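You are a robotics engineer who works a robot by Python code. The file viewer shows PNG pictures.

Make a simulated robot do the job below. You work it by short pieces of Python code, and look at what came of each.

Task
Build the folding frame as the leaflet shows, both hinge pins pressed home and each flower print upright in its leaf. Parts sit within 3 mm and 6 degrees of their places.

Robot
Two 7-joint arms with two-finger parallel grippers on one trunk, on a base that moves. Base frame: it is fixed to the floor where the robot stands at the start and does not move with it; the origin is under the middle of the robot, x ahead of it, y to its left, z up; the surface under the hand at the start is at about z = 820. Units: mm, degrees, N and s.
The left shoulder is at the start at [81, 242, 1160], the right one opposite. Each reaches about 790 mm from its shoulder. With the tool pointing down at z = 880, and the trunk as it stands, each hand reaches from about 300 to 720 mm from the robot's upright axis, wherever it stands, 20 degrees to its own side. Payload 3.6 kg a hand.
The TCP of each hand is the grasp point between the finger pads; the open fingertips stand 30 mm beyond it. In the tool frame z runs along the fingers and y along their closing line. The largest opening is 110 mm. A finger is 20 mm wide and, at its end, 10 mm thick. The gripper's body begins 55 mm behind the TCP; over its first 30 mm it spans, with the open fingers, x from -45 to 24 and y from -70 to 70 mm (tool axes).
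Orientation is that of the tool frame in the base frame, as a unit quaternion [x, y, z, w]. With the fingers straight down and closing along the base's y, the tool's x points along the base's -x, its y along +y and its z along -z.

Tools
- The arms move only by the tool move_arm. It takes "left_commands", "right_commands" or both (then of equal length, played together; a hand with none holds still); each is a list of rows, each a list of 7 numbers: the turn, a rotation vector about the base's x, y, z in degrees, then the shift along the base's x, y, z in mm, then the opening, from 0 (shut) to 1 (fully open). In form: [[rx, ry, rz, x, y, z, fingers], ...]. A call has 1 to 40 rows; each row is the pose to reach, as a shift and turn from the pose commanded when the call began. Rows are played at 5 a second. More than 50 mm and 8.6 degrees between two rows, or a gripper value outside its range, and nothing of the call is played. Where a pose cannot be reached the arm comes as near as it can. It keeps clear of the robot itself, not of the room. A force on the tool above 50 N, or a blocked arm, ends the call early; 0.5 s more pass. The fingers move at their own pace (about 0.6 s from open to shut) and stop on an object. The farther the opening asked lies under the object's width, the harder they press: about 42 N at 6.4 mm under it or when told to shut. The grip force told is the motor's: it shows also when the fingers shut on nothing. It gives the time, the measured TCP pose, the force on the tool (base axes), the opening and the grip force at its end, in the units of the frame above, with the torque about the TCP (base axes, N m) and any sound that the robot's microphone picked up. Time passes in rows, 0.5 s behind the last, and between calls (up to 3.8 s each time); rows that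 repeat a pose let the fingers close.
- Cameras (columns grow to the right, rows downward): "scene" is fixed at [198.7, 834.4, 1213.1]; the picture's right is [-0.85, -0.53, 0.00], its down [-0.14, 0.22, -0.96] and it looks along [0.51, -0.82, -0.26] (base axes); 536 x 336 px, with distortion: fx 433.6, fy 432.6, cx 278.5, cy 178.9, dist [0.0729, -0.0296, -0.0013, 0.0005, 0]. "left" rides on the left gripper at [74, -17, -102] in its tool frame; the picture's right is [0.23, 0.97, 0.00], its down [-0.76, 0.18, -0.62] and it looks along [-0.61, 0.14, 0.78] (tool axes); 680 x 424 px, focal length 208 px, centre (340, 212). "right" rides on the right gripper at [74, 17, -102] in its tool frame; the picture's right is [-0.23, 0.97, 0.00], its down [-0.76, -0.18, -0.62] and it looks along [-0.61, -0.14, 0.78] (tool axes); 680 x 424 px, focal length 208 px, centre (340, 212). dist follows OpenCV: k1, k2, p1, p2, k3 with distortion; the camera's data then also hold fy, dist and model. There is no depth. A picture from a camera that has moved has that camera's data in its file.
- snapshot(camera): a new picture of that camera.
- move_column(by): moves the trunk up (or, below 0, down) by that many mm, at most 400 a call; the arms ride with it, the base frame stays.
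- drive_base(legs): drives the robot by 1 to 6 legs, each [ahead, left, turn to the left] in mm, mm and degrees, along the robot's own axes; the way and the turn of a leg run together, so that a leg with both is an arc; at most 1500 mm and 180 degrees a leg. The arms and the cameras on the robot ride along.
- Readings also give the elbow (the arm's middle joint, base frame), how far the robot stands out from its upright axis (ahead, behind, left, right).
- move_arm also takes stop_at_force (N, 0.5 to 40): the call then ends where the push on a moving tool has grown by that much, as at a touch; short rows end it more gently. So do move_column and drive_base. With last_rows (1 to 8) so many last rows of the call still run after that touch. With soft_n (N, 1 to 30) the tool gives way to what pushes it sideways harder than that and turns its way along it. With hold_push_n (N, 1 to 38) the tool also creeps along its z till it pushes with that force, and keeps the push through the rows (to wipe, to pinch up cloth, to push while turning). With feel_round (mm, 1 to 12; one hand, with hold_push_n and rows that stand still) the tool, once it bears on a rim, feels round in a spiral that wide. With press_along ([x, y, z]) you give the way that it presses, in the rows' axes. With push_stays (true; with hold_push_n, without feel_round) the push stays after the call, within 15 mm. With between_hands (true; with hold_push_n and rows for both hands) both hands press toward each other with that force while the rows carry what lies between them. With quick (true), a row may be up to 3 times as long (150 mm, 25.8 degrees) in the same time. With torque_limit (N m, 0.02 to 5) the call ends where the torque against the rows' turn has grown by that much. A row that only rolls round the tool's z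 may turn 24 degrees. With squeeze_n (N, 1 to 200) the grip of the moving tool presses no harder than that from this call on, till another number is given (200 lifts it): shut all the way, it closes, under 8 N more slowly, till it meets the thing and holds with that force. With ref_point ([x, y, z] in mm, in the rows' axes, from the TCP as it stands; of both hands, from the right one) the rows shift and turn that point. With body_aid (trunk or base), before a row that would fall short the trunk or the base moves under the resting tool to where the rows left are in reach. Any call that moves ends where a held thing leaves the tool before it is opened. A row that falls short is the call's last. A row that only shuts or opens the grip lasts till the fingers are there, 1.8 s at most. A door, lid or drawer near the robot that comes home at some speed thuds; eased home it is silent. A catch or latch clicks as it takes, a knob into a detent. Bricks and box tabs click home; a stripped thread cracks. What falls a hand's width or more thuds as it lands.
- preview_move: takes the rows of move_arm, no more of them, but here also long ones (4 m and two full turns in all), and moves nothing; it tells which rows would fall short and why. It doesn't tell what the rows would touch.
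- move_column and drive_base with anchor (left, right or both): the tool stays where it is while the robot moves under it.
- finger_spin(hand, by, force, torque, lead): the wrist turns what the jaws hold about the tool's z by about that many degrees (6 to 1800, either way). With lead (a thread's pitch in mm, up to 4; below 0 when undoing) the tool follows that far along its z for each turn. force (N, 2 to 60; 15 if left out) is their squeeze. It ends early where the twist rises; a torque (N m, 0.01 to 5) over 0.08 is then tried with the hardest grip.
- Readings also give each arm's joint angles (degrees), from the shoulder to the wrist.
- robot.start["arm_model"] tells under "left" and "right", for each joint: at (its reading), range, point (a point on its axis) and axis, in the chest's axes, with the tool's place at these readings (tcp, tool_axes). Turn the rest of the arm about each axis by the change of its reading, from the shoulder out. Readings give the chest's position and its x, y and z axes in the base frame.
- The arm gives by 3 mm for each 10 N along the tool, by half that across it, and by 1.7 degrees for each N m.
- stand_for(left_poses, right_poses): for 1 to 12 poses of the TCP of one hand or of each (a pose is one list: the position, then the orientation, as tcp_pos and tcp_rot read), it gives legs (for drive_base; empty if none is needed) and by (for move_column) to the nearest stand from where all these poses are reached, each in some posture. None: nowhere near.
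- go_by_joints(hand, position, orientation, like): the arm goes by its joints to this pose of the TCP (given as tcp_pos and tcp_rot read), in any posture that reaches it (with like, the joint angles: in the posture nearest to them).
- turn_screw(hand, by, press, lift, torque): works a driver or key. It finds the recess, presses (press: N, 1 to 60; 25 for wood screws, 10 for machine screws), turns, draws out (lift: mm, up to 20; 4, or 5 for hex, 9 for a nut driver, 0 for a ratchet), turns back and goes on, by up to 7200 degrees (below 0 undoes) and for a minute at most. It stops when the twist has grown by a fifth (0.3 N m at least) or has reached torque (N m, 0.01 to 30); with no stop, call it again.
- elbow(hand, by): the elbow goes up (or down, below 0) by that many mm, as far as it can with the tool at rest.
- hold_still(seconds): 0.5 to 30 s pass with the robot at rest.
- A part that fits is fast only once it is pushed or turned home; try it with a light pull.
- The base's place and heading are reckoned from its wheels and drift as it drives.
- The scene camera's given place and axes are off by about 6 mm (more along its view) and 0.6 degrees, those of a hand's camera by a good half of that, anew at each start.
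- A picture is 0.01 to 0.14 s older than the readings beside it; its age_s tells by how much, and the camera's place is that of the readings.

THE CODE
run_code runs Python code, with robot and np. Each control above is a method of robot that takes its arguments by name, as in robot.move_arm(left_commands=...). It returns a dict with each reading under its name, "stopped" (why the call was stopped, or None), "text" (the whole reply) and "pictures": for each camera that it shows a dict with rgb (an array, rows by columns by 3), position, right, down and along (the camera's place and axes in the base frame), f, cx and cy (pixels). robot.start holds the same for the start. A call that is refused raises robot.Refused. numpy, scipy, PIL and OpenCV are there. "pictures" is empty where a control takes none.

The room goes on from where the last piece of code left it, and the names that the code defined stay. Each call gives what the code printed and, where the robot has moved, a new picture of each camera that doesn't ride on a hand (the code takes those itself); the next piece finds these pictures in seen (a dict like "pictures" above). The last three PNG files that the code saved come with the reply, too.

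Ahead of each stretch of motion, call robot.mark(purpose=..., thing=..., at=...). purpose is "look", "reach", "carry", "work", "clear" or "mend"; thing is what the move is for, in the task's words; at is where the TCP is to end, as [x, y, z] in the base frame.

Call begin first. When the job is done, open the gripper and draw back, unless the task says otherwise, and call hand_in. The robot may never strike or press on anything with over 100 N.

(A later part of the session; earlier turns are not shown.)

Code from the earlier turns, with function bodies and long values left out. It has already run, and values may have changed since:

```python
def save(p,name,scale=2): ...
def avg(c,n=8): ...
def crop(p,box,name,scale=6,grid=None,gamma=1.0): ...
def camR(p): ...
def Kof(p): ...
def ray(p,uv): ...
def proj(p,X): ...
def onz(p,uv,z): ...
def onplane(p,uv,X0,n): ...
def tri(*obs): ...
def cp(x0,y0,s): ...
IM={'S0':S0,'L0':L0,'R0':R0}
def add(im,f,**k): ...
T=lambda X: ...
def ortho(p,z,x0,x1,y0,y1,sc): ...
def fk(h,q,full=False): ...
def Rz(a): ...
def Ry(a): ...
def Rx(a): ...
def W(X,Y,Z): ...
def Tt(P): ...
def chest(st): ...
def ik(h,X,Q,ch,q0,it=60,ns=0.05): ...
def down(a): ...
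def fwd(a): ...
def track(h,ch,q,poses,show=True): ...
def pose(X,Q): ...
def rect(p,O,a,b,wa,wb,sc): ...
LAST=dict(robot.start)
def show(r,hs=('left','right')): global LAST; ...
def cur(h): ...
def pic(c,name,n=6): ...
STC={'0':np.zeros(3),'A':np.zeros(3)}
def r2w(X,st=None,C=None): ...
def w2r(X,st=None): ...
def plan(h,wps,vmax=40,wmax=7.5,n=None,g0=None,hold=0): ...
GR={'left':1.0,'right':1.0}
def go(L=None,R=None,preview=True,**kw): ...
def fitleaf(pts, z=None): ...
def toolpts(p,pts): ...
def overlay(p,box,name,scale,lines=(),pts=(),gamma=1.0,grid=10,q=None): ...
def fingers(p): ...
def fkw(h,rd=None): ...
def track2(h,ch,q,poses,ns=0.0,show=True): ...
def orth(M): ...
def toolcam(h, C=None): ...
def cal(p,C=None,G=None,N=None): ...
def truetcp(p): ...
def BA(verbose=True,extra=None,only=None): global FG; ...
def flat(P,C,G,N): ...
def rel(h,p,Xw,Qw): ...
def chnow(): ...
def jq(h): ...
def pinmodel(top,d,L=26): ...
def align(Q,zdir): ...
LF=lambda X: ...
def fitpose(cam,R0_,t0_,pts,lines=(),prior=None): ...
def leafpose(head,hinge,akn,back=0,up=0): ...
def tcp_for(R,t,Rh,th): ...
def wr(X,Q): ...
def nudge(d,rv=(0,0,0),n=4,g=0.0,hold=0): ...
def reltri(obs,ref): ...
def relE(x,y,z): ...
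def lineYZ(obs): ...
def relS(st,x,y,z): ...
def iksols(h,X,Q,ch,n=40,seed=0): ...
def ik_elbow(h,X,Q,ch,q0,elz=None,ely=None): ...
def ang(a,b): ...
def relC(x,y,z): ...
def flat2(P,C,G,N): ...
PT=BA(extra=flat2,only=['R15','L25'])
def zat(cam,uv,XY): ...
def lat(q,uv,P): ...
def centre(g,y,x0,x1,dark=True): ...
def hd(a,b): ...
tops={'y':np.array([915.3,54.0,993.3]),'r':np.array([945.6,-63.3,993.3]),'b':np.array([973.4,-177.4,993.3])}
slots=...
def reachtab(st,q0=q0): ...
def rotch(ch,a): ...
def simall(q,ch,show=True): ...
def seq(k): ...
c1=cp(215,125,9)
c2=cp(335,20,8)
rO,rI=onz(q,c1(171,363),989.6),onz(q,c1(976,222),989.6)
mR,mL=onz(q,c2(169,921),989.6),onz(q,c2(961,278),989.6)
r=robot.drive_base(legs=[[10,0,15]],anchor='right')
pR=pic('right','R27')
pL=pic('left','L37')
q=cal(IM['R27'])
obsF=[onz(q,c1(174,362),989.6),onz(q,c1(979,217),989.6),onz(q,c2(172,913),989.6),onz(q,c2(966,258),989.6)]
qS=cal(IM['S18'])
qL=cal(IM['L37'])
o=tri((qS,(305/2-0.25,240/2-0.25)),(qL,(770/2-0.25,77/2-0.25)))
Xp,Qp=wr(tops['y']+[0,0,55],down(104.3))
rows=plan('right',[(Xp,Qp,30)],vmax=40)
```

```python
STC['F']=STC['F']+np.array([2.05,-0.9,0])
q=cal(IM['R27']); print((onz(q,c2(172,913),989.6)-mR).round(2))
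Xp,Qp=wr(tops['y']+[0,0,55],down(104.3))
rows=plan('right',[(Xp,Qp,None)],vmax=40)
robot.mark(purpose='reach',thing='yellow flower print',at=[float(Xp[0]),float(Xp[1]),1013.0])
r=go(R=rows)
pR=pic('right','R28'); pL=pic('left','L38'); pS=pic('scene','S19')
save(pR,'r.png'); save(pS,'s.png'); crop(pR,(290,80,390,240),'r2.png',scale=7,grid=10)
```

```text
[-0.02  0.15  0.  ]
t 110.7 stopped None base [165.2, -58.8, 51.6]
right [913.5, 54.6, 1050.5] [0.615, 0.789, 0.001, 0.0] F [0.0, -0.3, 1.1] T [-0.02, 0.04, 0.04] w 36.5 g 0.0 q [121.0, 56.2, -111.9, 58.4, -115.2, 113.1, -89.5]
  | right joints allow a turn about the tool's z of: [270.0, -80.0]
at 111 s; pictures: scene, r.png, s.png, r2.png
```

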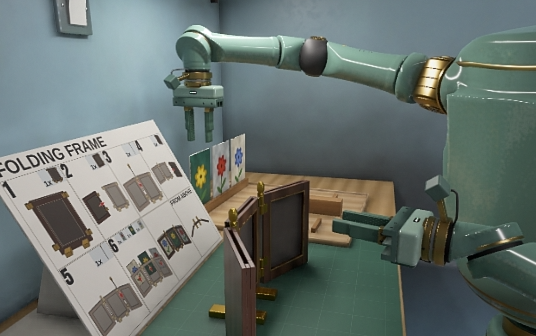

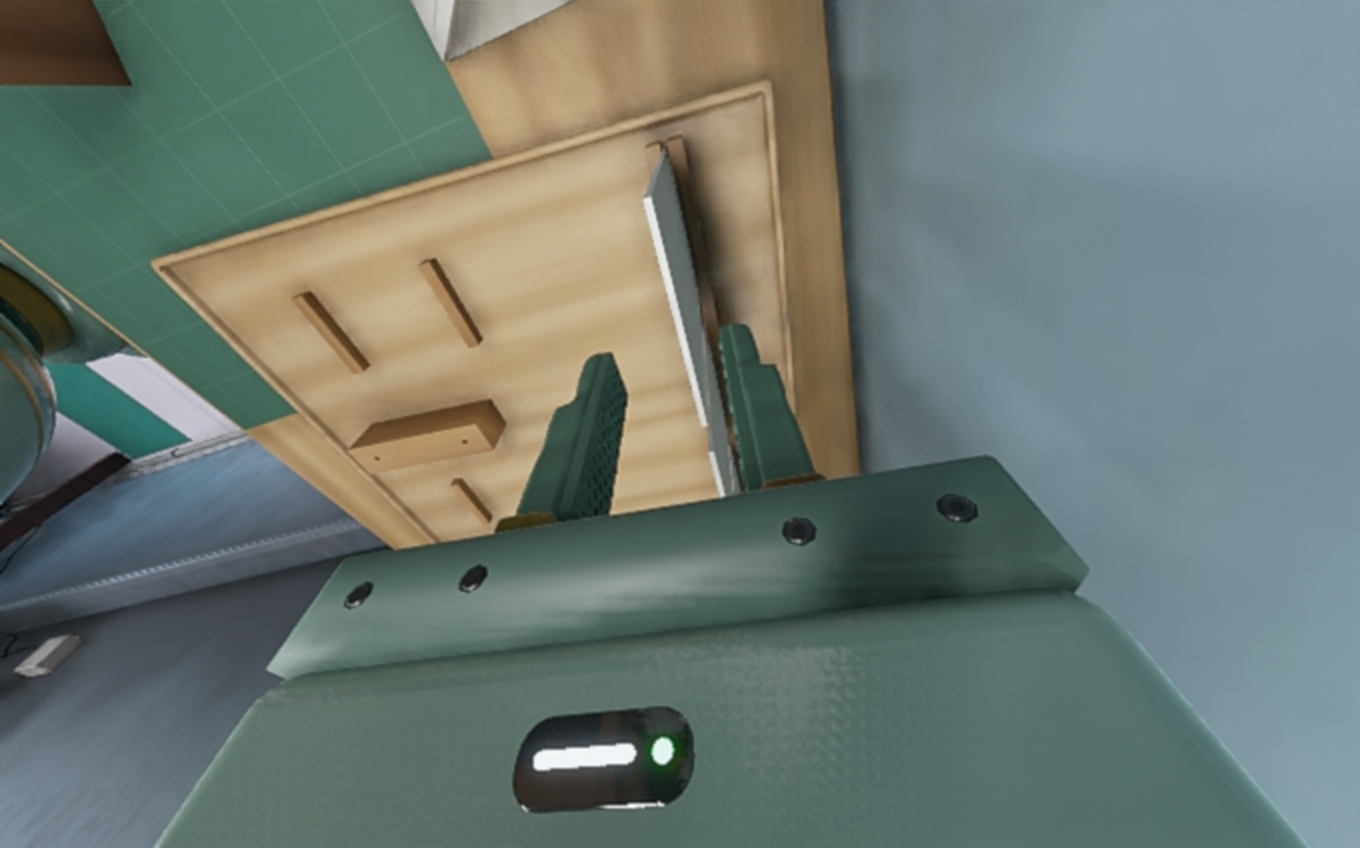

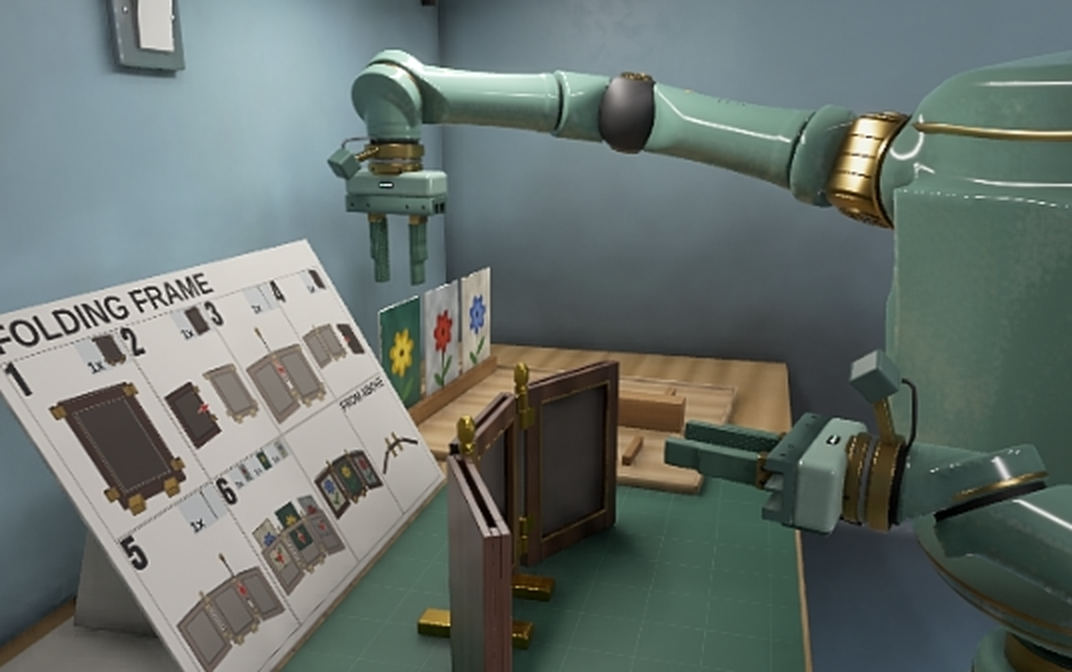

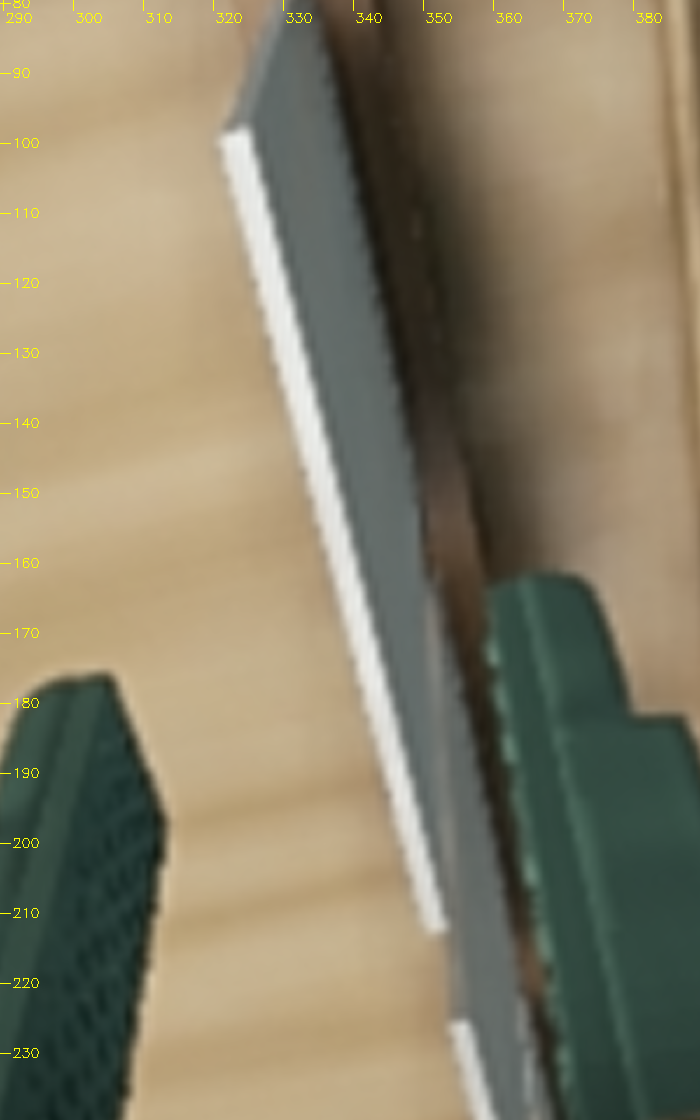

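```python
crop(IM['R28'],(310,55,360,110),'r.png',scale=16,grid=5)
crop(IM['S19'],(180,120,260,215),'s.png',scale=10,grid=10)
crop(IM['L38'],(385,85,520,175),'l.png',scale=9,grid=10)
```

```text
at 111 s; pictures: r.png, s.png, l.png
```

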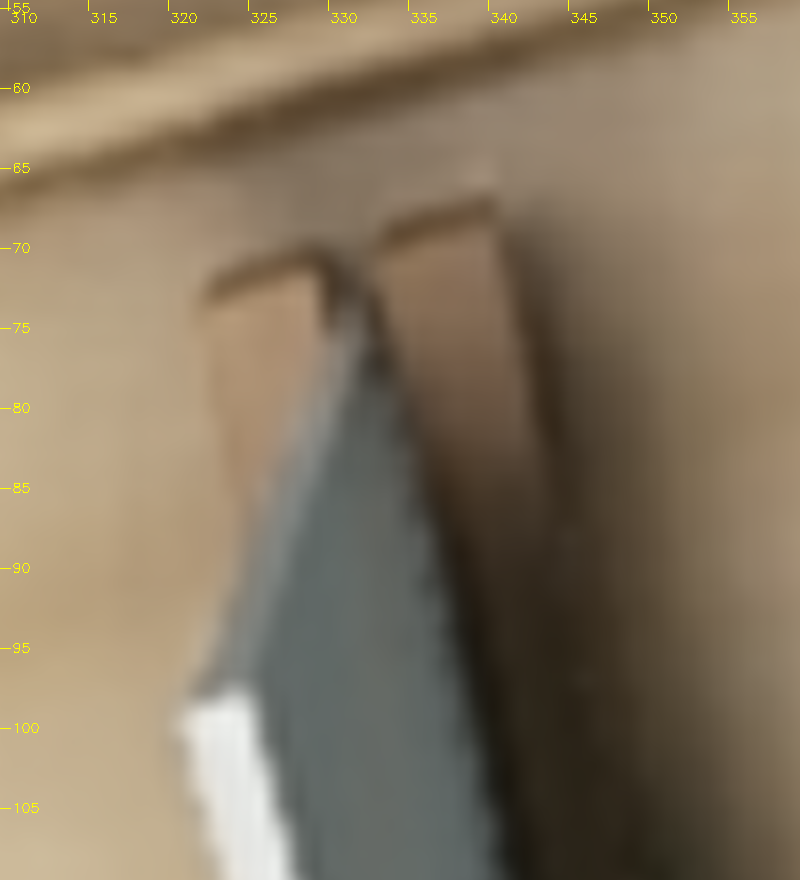

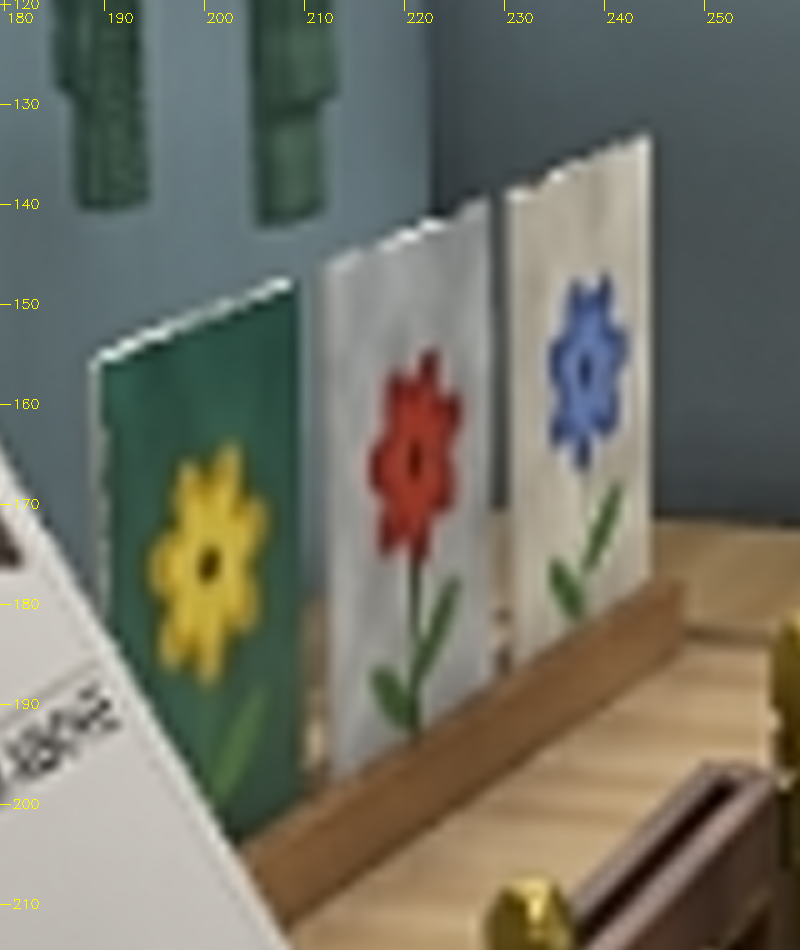

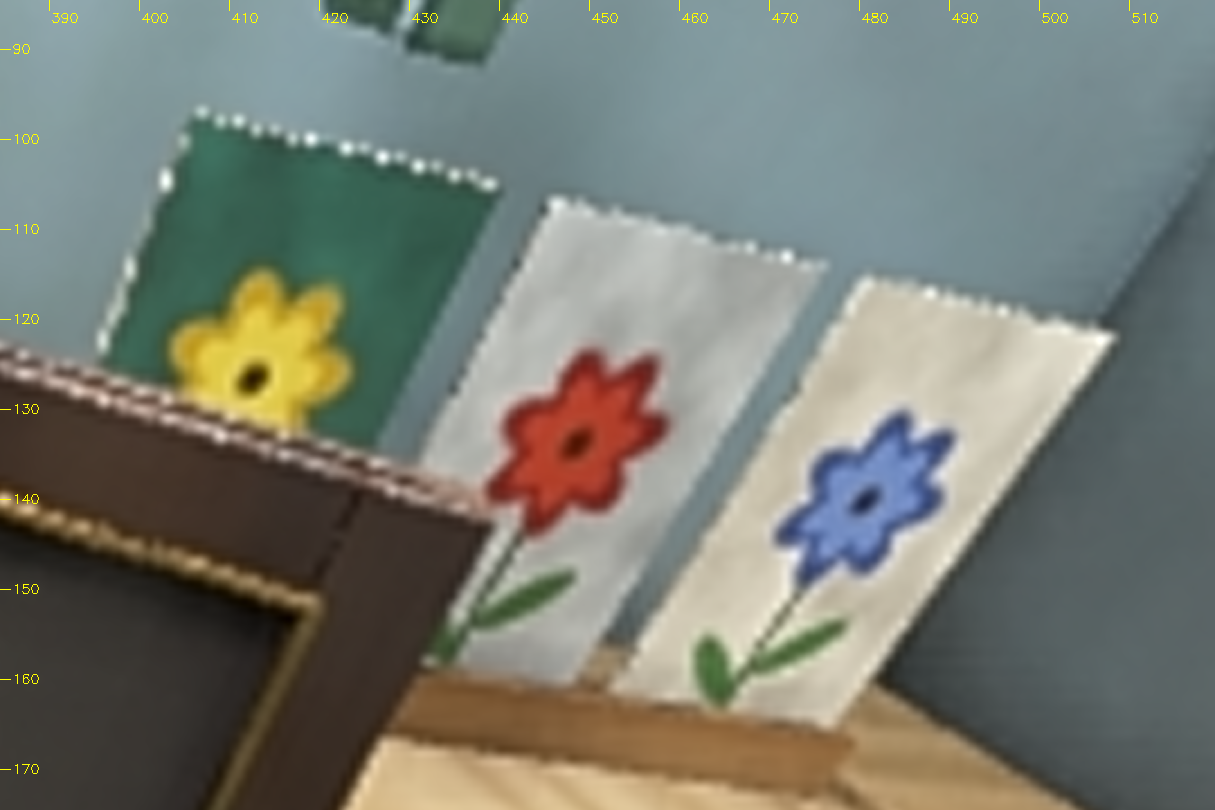

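```python
qR=cal(IM['R28']); qL=cal(IM['L38']); qS=cal(IM['S19'])
a1=cp(310,55,16); a2=cp(290,80,7); s1=cp(180,120,10); l1=cp(385,85,9)
tl=tri((qR,a1(217,700)),(qL,l1(195,108)),(qS,s1(96,358))); tr=tri((qR,a2(437,934)),(qL,l1(503,185)),(qS,s1(297,281)))
rtl=tri((qR,a2(459,1022)),(qL,l1(550,199)),(qS,s1(328,262)))
print(tl,tr,rtl,sep='\n')
Xt,Qt=truetcp(IM['R28']); print(Xt,Qt)
for z in (992.5,993.3,994):
    A_,B_=onz(qR,a1(217,700),z),onz(qR,a2(437,934),z)
    print(z,Qt.T@(A_-Xt),Qt.T@(B_-Xt),np.linalg.norm(A_-B_),hd(B_,A_))
z=993.3
print('thick',np.linalg.norm(onz(qR,a1(182,708),z)-onz(qR,a1(253,690),z)))
for z in (828,832,836): print(z,Qt.T@(onz(qR,a1(352,297),z)-Xt))
print(rel('right',IM['R28'],Xt,Qt) if False else toolcam('right').keys())
print(cur('right'), r2w(cur('right')[0]))
```

```text
(array([904.39, 103.1 , 992.98]), [array([-1. ,  0.6]), array([0.2, 0. ]), array([-0.5,  0.1])])
(array([929.43,   4.04, 992.82]), [array([-0.9, -0. ]), array([0.4, 0.2]), array([-0.7, -0.1])])
(array([933.47, -12.4 , 993.4 ]), [array([-1. ,  0.2]), array([ 0.7, -0.2]), array([-0.8,  0.4])])
[ 914.     55.48 1050.42] [[-0.25  0.97  0.  ]
 [ 0.97  0.25  0.  ]
 [ 0.    0.   -1.  ]]
992.5 [48.47  3.03 58.09] [-54.37   3.06  57.74] 102.83985004015182 104.26674894339587
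993.3 [48.59  3.11 57.29] [-53.72   3.14  56.95] 102.31902133399372 104.26674894339585
994 [48.71  3.18 56.59] [-53.16   3.21  56.25] 101.86329621610533 104.26674894339587
thick 3.09651629754831
828 [ 47.51   4.68 222.59]
832 [ 47.84   4.86 218.59]
836 [ 48.16   5.05 214.59]
dict_keys(['position', 'right', 'down', 'along', 'f', 'cx', 'cy'])
(array([ 913.5,   54.6, 1050.5]), array([[-0.24,  0.97,  0.  ],
       [ 0.97,  0.24,  0.  ],
       [ 0.  ,  0.  , -1.  ]])) [ 916.07   54.28 1050.5 ]
at 111 s; pictures: none, as the robot has not moved
```

```python
d=Qt@np.array([-2.6,3.2,37.2]); print(d)
X0=cur('right')[0]
robot.mark(purpose='reach',thing='yellow flower print',at=[float(v) for v in X0+d])
g0=GR['right']; 
rows=[[0,0,0,d[0]*0.6,d[1]*0.6,-8,0.29],[0,0,0,d[0],d[1],-21,0.23],[0,0,0,d[0],d[1],-32,0.18],[0,0,0,*d,0.15],[0,0,0,*d,0.15],[0,0,0,*d,0.0]]
rows=[[float(v) for v in w] for w in rows]
r=go(R=rows,preview=False)
pR=pic('right','R29'); pS=pic('scene','S20')
crop(pR,(280,60,400,260),'r.png',scale=5,grid=10); crop(pS,(160,100,260,215),'s.png',scale=8,grid=10)
```

```text
[  3.77  -1.6  -37.2 ]
t 112.1 stopped None base [165.2, -58.8, 51.6]
right [917.4, 53.8, 1012.9] [0.615, 0.789, 0.0, 0.0] F [0.8, 0.5, 1.6] T [0.01, -0.08, -0.04] w 1.9 g 42.5 q [115.8, 56.9, -110.3, 58.3, -113.5, 107.8, -87.3]
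  | right joints allow a turn about the tool's z of: [270.0, -80.0]
at 112 s; pictures: scene, r.png, s.png
```

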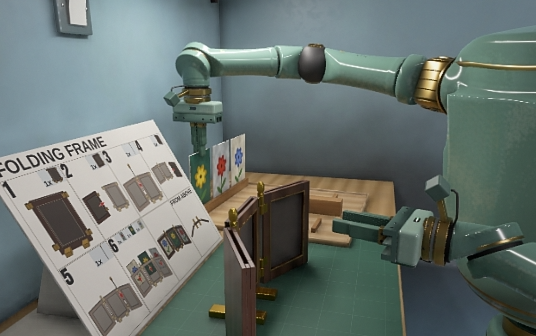

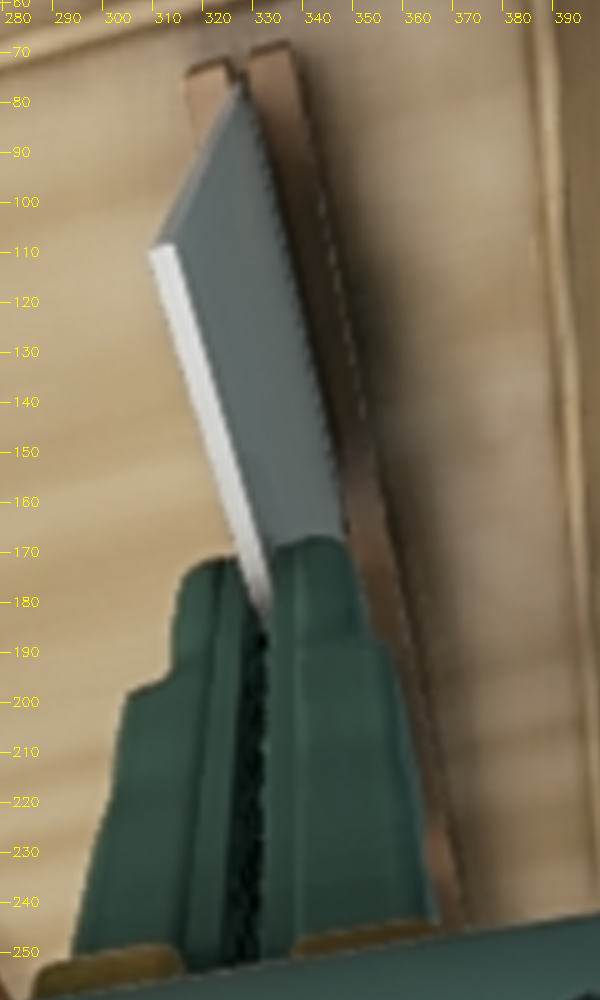

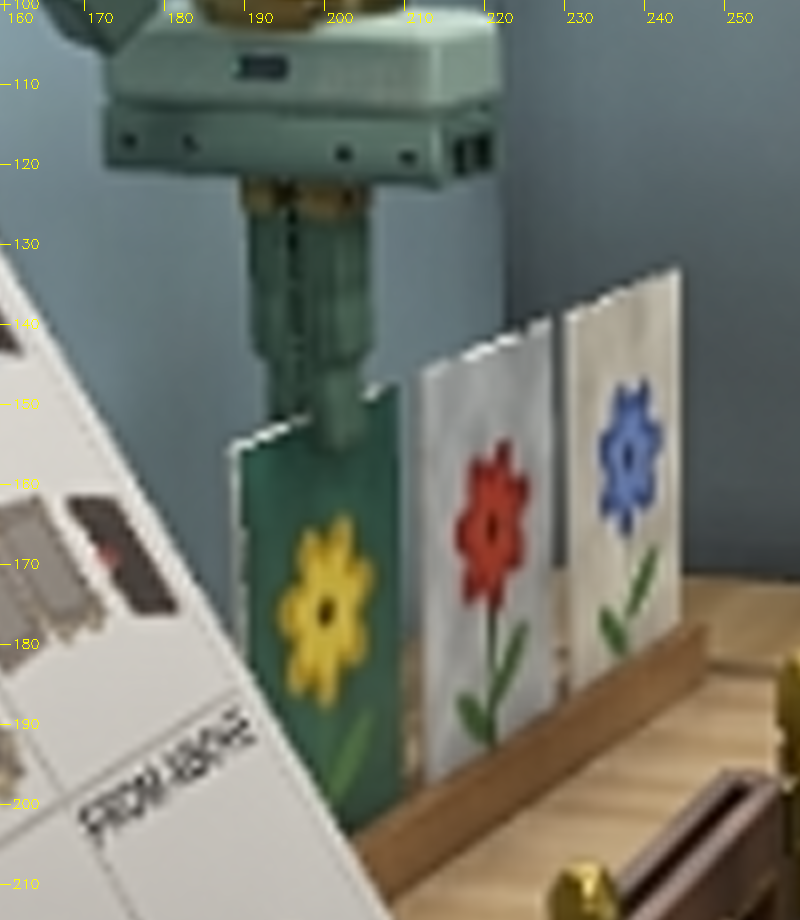

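```python
def wps_w(lst): return [(*wr(np.array(X,float),Q),g) for X,Q,g in lst]
X0,Q0=cur('right'); Xw=r2w(X0)
S,hs=slots['y']
off=np.array([-2.0,1.2,0])  # reading minus true TCP seen so far is small; corrected at the hover
wl=[(X0+[0,0,25],Q0,None),(X0+[0,0,48],Q0,None)]+wps_w([(W(835,-232,1125),down(104.3),None),(W(745,-130,1195),down(105.5),None),(W(680,40,1218),down(107.5),None),(np.r_[S[:2],1203]+np.array([3,-6,0]),down(hs),None),(np.r_[S[:2],1187],down(hs),None)])
rows=plan('right',wl,vmax=36)
print(len(rows)); print(np.round(rows,1)[[0,1,2,3,4,5,-5,-4,-3,-2,-1]])
qq=track2('right',chnow(),jq('right'),[(a,b) for a,b,_ in wl])
print(robot.preview_move(right_commands=rows)['text'])
```

```text
21
[[   0.     0.     0.     0.     0.     5.9    0. ]
 [   0.     0.     0.     0.     0.    20.2    0. ]
 [   0.     0.     0.     0.     0.    43.5    0. ]
 [   0.     0.    -0.    -8.9   -0.5   70.8    0. ]
 [   0.     0.    -0.1  -34.    -1.8   95.5    0. ]
 [   0.     0.    -0.1  -59.5   -2.   115.9    0. ]
 [   0.     0.     3.5 -304.2  227.   203.7    0. ]
 [   0.     0.     4.  -324.   255.   198.     0. ]
 [   0.     0.     4.4 -333.7  270.2  191.1    0. ]
 [   0.     0.     4.5 -336.7  275.9  180.6    0. ]
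 [   0.     0.     4.5 -337.4  277.6  174.1    0. ]]
right [ 885. -246. 1038.] q [ 119.   56. -111.   57. -115.  112.  -89.] err 0.0 0.0 worst 0.0 elbow [ 626. -375. 1215.]
right [ 885. -246. 1061.] q [ 122.   55. -113.   56. -116.  115.  -92.] err 0.0 0.0 worst 0.0 elbow [ 625. -371. 1226.]
right [ 833. -231. 1125.] q [ 134.   59. -115.   71. -120.  126.  -87.] err 0.0 0.0 worst 0.0 elbow [ 606. -399. 1254.]
right [ 743. -128. 1195.] q [ 140.   50. -108.   83. -117.  135.  -71.] err 0.0 0.0 worst 0.0 elbow [ 603. -365. 1294.]
right [ 679.   42. 1218.] q [ 133.   24.  -99.   69. -112.  133.  -58.] err 0.0 0.0 worst 0.0 elbow [ 601. -222. 1320.]
right [ 657.  119. 1203.] q [ 129.   11.  -98.   56. -112.  131.  -58.] err 0.0 0.0 worst 0.0 elbow [ 582. -148. 1311.]
right [ 656.  126. 1187.] q [ 127.   10.  -97.   58. -112.  129.  -55.] err 0.0 0.0 worst 0.0 elbow [ 585. -145. 1301.]
every row is in reach
at 112 s; pictures: scene
```

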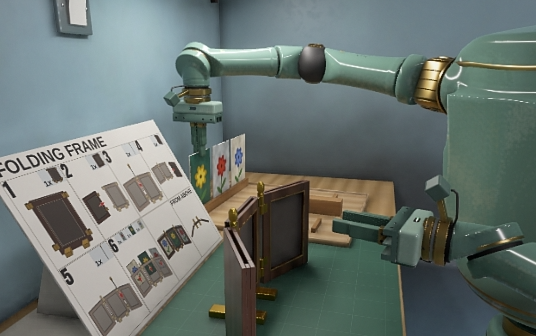

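```python
robot.mark(purpose='carry',thing='yellow flower print',at=[float(wl[-1][0][0]),float(wl[-1][0][1]),1022.0])
r=go(R=rows,preview=False)
pR=pic('right','R30'); pL=pic('left','L39'); pS=pic('scene','S21')
crop(pR,(300,55,380,185),'r.png',scale=9,grid=10); crop(pS,(205,170,285,250),'s.png',scale=12,grid=10); crop(pL,(175,30,355,140),'l.png',scale=7,grid=10)
```

```text
t 116.8 stopped None base [165.2, -58.8, 51.6]
right [579.8, 331.7, 1185.9] [0.584, 0.812, 0.001, -0.002] F [0.7, 0.1, -0.3] T [-0.02, -0.01, 0.01] w 1.8 g 41.7 q [127.8, 10.7, -98.0, 58.0, -110.8, 127.9, -54.5]
  | right joints allow a turn about the tool's z of: [250.0, -120.0]
at 117 s; pictures: scene, r.png, s.png, l.png
```

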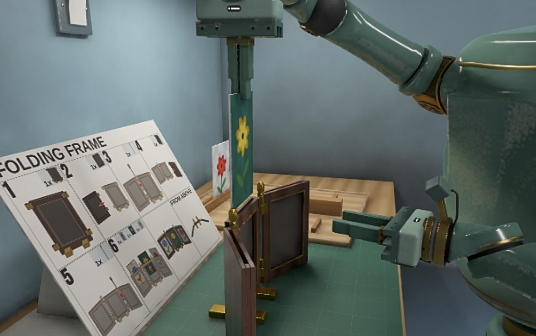

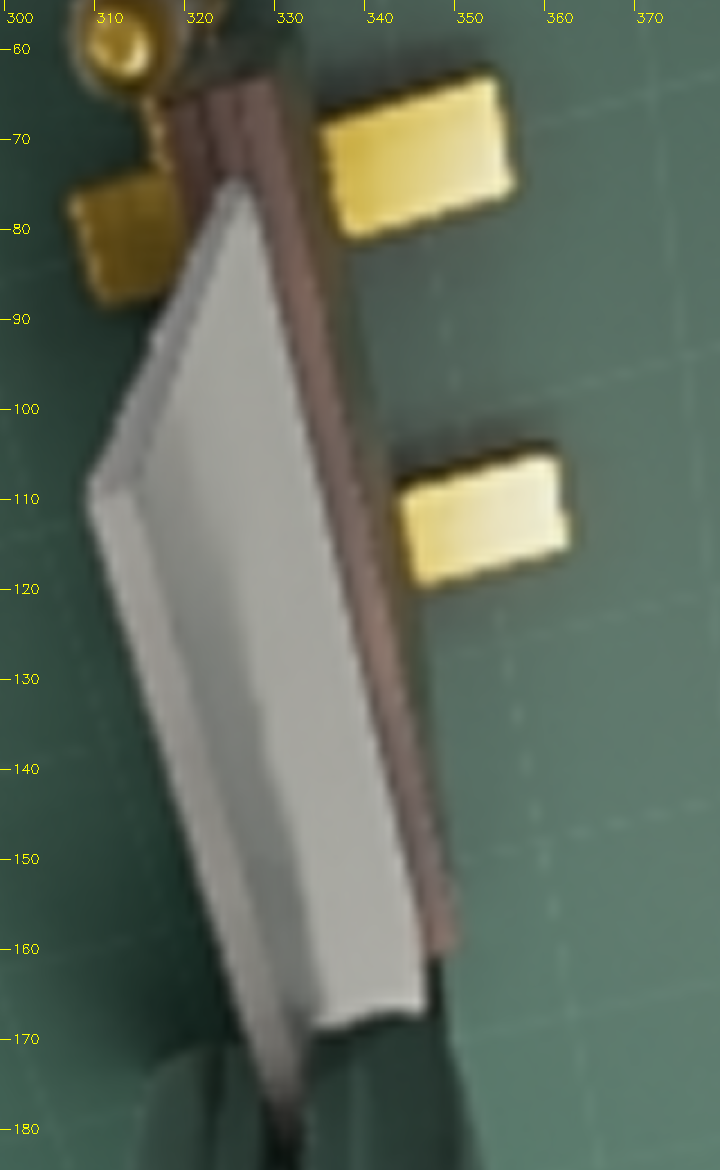

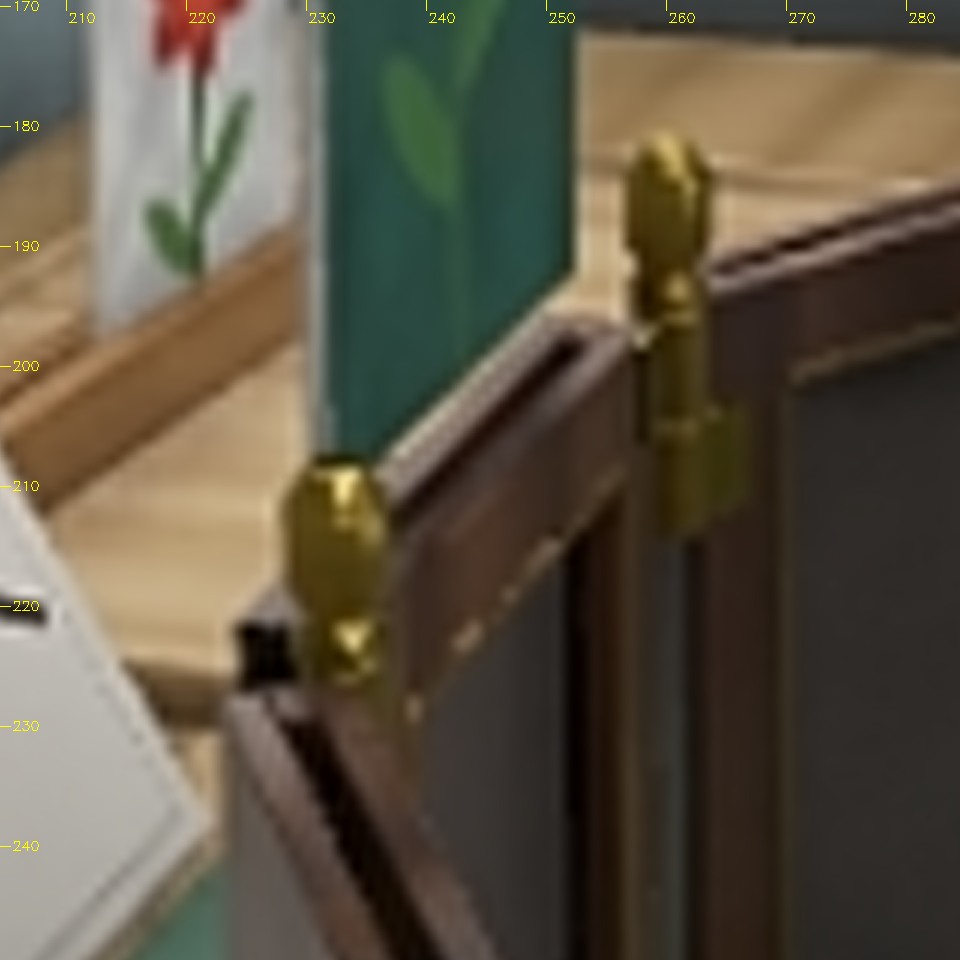

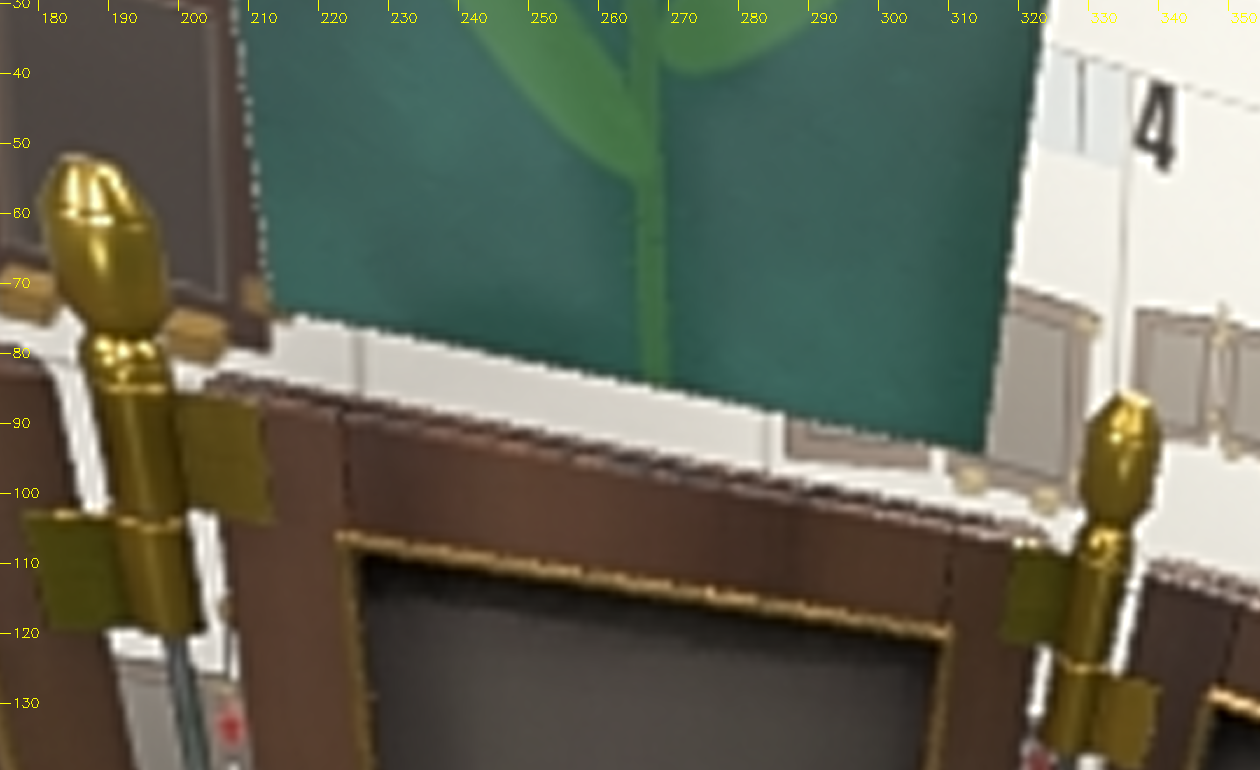

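```python
from scipy.ndimage import map_coordinates, gaussian_filter
def edgefit(p,a,b,half=2.5,n=25,w=None,sign=None):
    """subpixel step edge near segment a-b (image px); returns two fitted end points"""
    im=p['rgb'].astype(float); a=np.array(a,float); b=np.array(b,float); t=(b-a)/np.linalg.norm(b-a); nn=np.array([-t[1],t[0]])
    s=np.linspace(-half,half,int(half*8)+1); pts=[]
    for f_ in np.linspace(0,1,n):
        c=a+f_*(b-a); xy=c[None]+s[:,None]*nn[None]
        v=np.stack([map_coordinates(im[...,k],[xy[:,1],xy[:,0]],order=3) for k in range(3)],1)
        d=v[-1]-v[0] if w is None else np.array(w,float)
        u=v@d; g=np.gradient(u); 
        if sign is not None: g=g*sign
        g=np.clip(g,0,None)**2
        if g.sum()>0: pts.append((f_,(g*s).sum()/g.sum()))
    pts=np.array(pts); k=np.polyfit(pts[:,0],pts[:,1],1)
    for _ in range(2):
        e=pts[:,1]-np.polyval(k,pts[:,0]); m=np.abs(e)<max(0.15,2*e.std()); k=np.polyfit(pts[m,0],pts[m,1],1)
    return a+nn*k[1], b+nn*(k[0]+k[1]), e[m].std()
qR=cal(IM['R30']); qL=cal(IM['L39']); qS=cal(IM['S21'])
a1=cp(300,55,9); l1=cp(175,30,7); s1=cp(205,170,12)
e1=edgefit(IM['R30'],a1(262,230),a1(420,930),half=1.8); e2=edgefit(IM['R30'],a1(300,200),a1(456,920),half=1.8)
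print(e1,e2)
# print corners from left camera and right camera
BLt=tri((qR,a1(226,181)),(qL,l1(271,313))); print(BLt)
BRt=tri((qS,s1(577,272)),(qL,l1(985,455))); print(BRt)
crop(IM['R30'],(305,55,345,95),'r.png',scale=22,grid=5,gamma=0.7)
crop(IM['R30'],(330,135,365,175),'r2.png',scale=22,grid=5,gamma=0.7)
crop(IM['L39'],(195,62,235,112),'l.png',scale=18,grid=5,gamma=0.7)
```

```text
(array([328.41,  80.17]), array([346.13, 157.91]), np.float64(0.10671677152967315)) (array([332.5 ,  76.86]), array([349.97, 156.83]), np.float64(0.15985933755330545))
(array([562.73, 378.1 , 998.51]), [array([0.4, 0.9]), array([-1.1, -0.1])])
(array([594.48, 280.41, 999.77]), [array([0. , 0.2]), array([ 0.1, -0.3])])
at 117 s; pictures: r.png, r2.png, l.png
```

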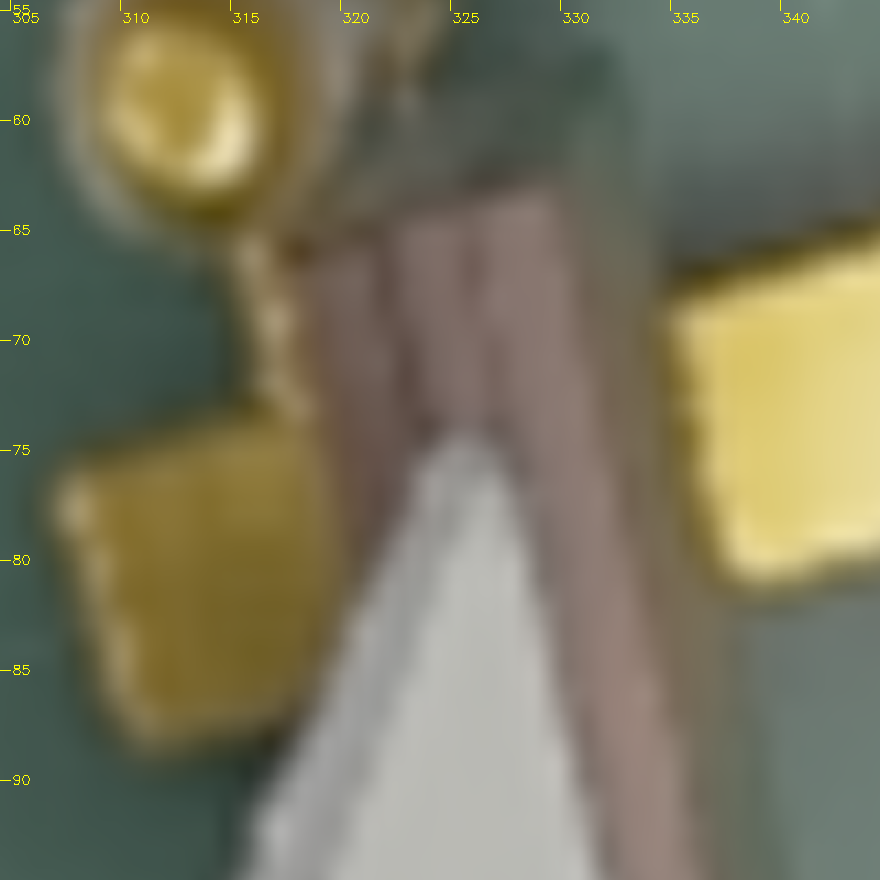

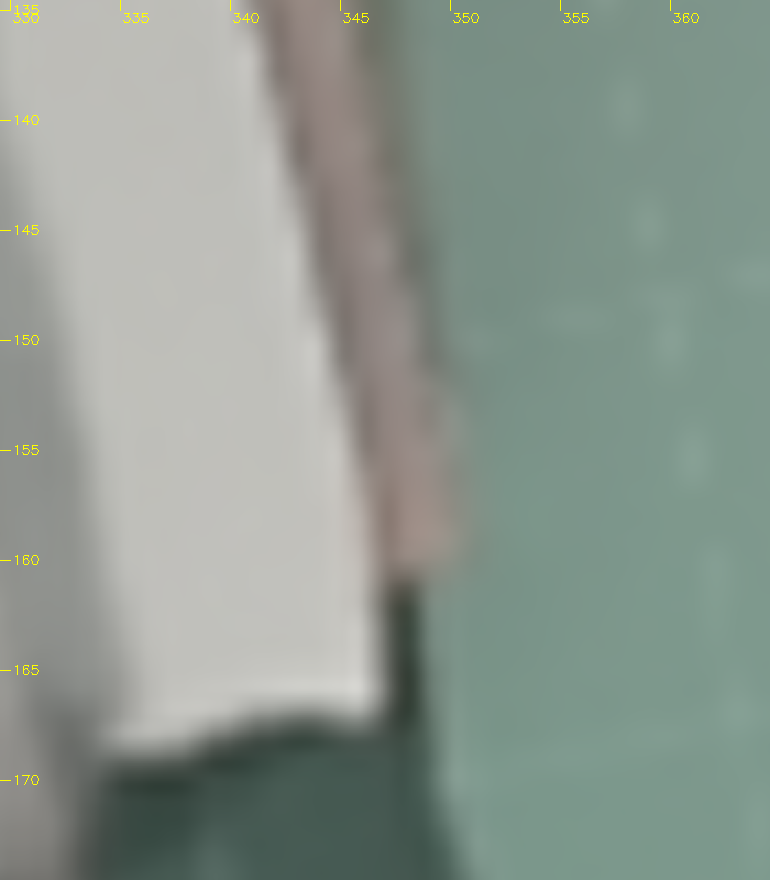

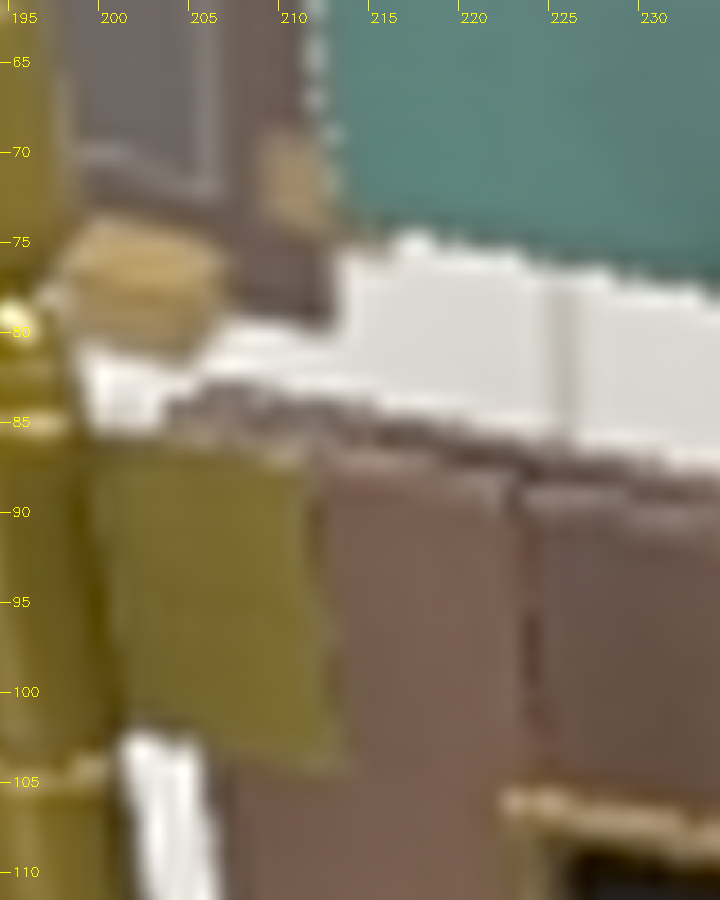

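```python
def axes(h): 
    t=np.array([np.cos(np.radians(h)),np.sin(np.radians(h)),0]); return t,np.array([t[1],-t[0],0])
tt,nn=axes(hs); zb=999.3; zl=989.6
b1=cp(305,55,22); b2=cp(330,135,22)
def TN(P): return np.array([(P-S)@tt,(P-S)@nn]).round(2)
print('print back edge',TN(onz(qR,e1[0],zb)),TN(onz(qR,e1[1],zb)))
print('leaf back edge',TN(onz(qR,e2[0],zl)),TN(onz(qR,e2[1],zl)))
print('slot lines',[TN(onz(qR,b1(*u),zl)) for u in [(383,270),(412,400),(470,265),(498,400)]])
print('leaf end',[TN(onz(qR,b1(*u),zl)) for u in [(340,250),(425,222),(545,185)]],TN(onz(qR,b2(462,572),zl)))
print('print near',[TN(onz(qR,b1(*u),zb)) for u in [(425,437),(500,422)]],TN(onz(qR,b2(376,545),zb)))
# left camera: print sides and the stile joints on the leaf's front face
print('L: print corners',TN(onplane(qL,l1(271,313),S-1.5*nn,nn)),TN(onplane(qL,l1(985,455),S-1.5*nn,nn)), onplane(qL,l1(271,313),S-1.5*nn,nn)[2],onplane(qL,l1(985,455),S-1.5*nn,nn)[2])
print('L: joints',[ (TN(onplane(qL,l1(*u),S-7.7*nn,nn)),onplane(qL,l1(*u),S-7.7*nn,nn)[2].round(1)) for u in [(343,412),(950,530)]])
print('S: slot end/print corner',TN(onz(qS,s1(577,340),zl)),TN(onz(qS,s1(577,272),zb)))
Xt,Qt=truetcp(IM['R30']); print(Xt, Qt.T@(onz(qR,b1(462,430),zb)-Xt))
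```

```text
print back edge [46.79  0.91] [-53.05   0.89]
leaf back edge [47.98  6.01] [-57.02   6.32]
slot lines [array([60.5 , -3.61]), array([54.56, -3.71]), array([59.65,  0.98]), array([53.5 ,  0.84])]
leaf end [array([61.86, -5.6 ]), array([62.  , -0.85]), array([62.1 ,  5.79])] [-63.09   5.96]
print near [array([53.51, -2.76]), array([53.24,  1.27])] [-55.34   1.13]
L: print corners [51.14 -1.5 ] [-50.97  -1.5 ] 998.5502109724607 999.1704881773123
L: joints [(array([42.37, -7.7 ]), np.float64(989.0)), (array([-45.71,  -7.7 ]), np.float64(988.4))]
S: slot end/print corner [-52.47  -2.68] [-53.05  -2.61]
[ 580.13  330.81 1187.37] [ 50.98  -0.78 188.26]
at 117 s; pictures: none, as the robot has not moved
```

```python
print('L: trim',[TN(onplane(qL,l1(*u),S-9.2*nn,nn)) for u in [(337,537),(950,633)]], 'joints',[TN(onplane(qL,l1(*u),S-8.9*nn,nn)) for u in [(343,412),(950,530)]])
d=-1.7*tt-0.5*nn+np.array([0,0,-7.3])
r=go(R=nudge(d,n=2),preview=False)
pR=pic('right','R31'); pL=pic('left','L40'); pS=pic('scene','S22')
crop(pR,(305,55,345,95),'r.png',scale=22,grid=5,gamma=0.7); crop(pS,(225,180,275,230),'s.png',scale=18,grid=5); crop(pL,(175,30,355,140),'l.png',scale=7,grid=10)
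```

```text
L: trim [array([44.62, -9.2 ]), array([-47.7,  -9.2])] joints [array([42.19, -8.9 ]), array([-45.48,  -8.9 ])]
t 117.6 stopped None base [165.2, -58.8, 51.6]
right [579.8, 329.7, 1178.8] [0.584, 0.812, 0.001, -0.002] F [-0.9, 0.4, -0.6] T [0.0, 0.02, -0.01] w 1.8 g 41.9 q [127.1, 11.5, -97.5, 60.0, -110.9, 126.9, -52.9]
  | right joints allow a turn about the tool's z of: [250.0, -120.0]
at 118 s; pictures: scene, r.png, s.png, l.png
```

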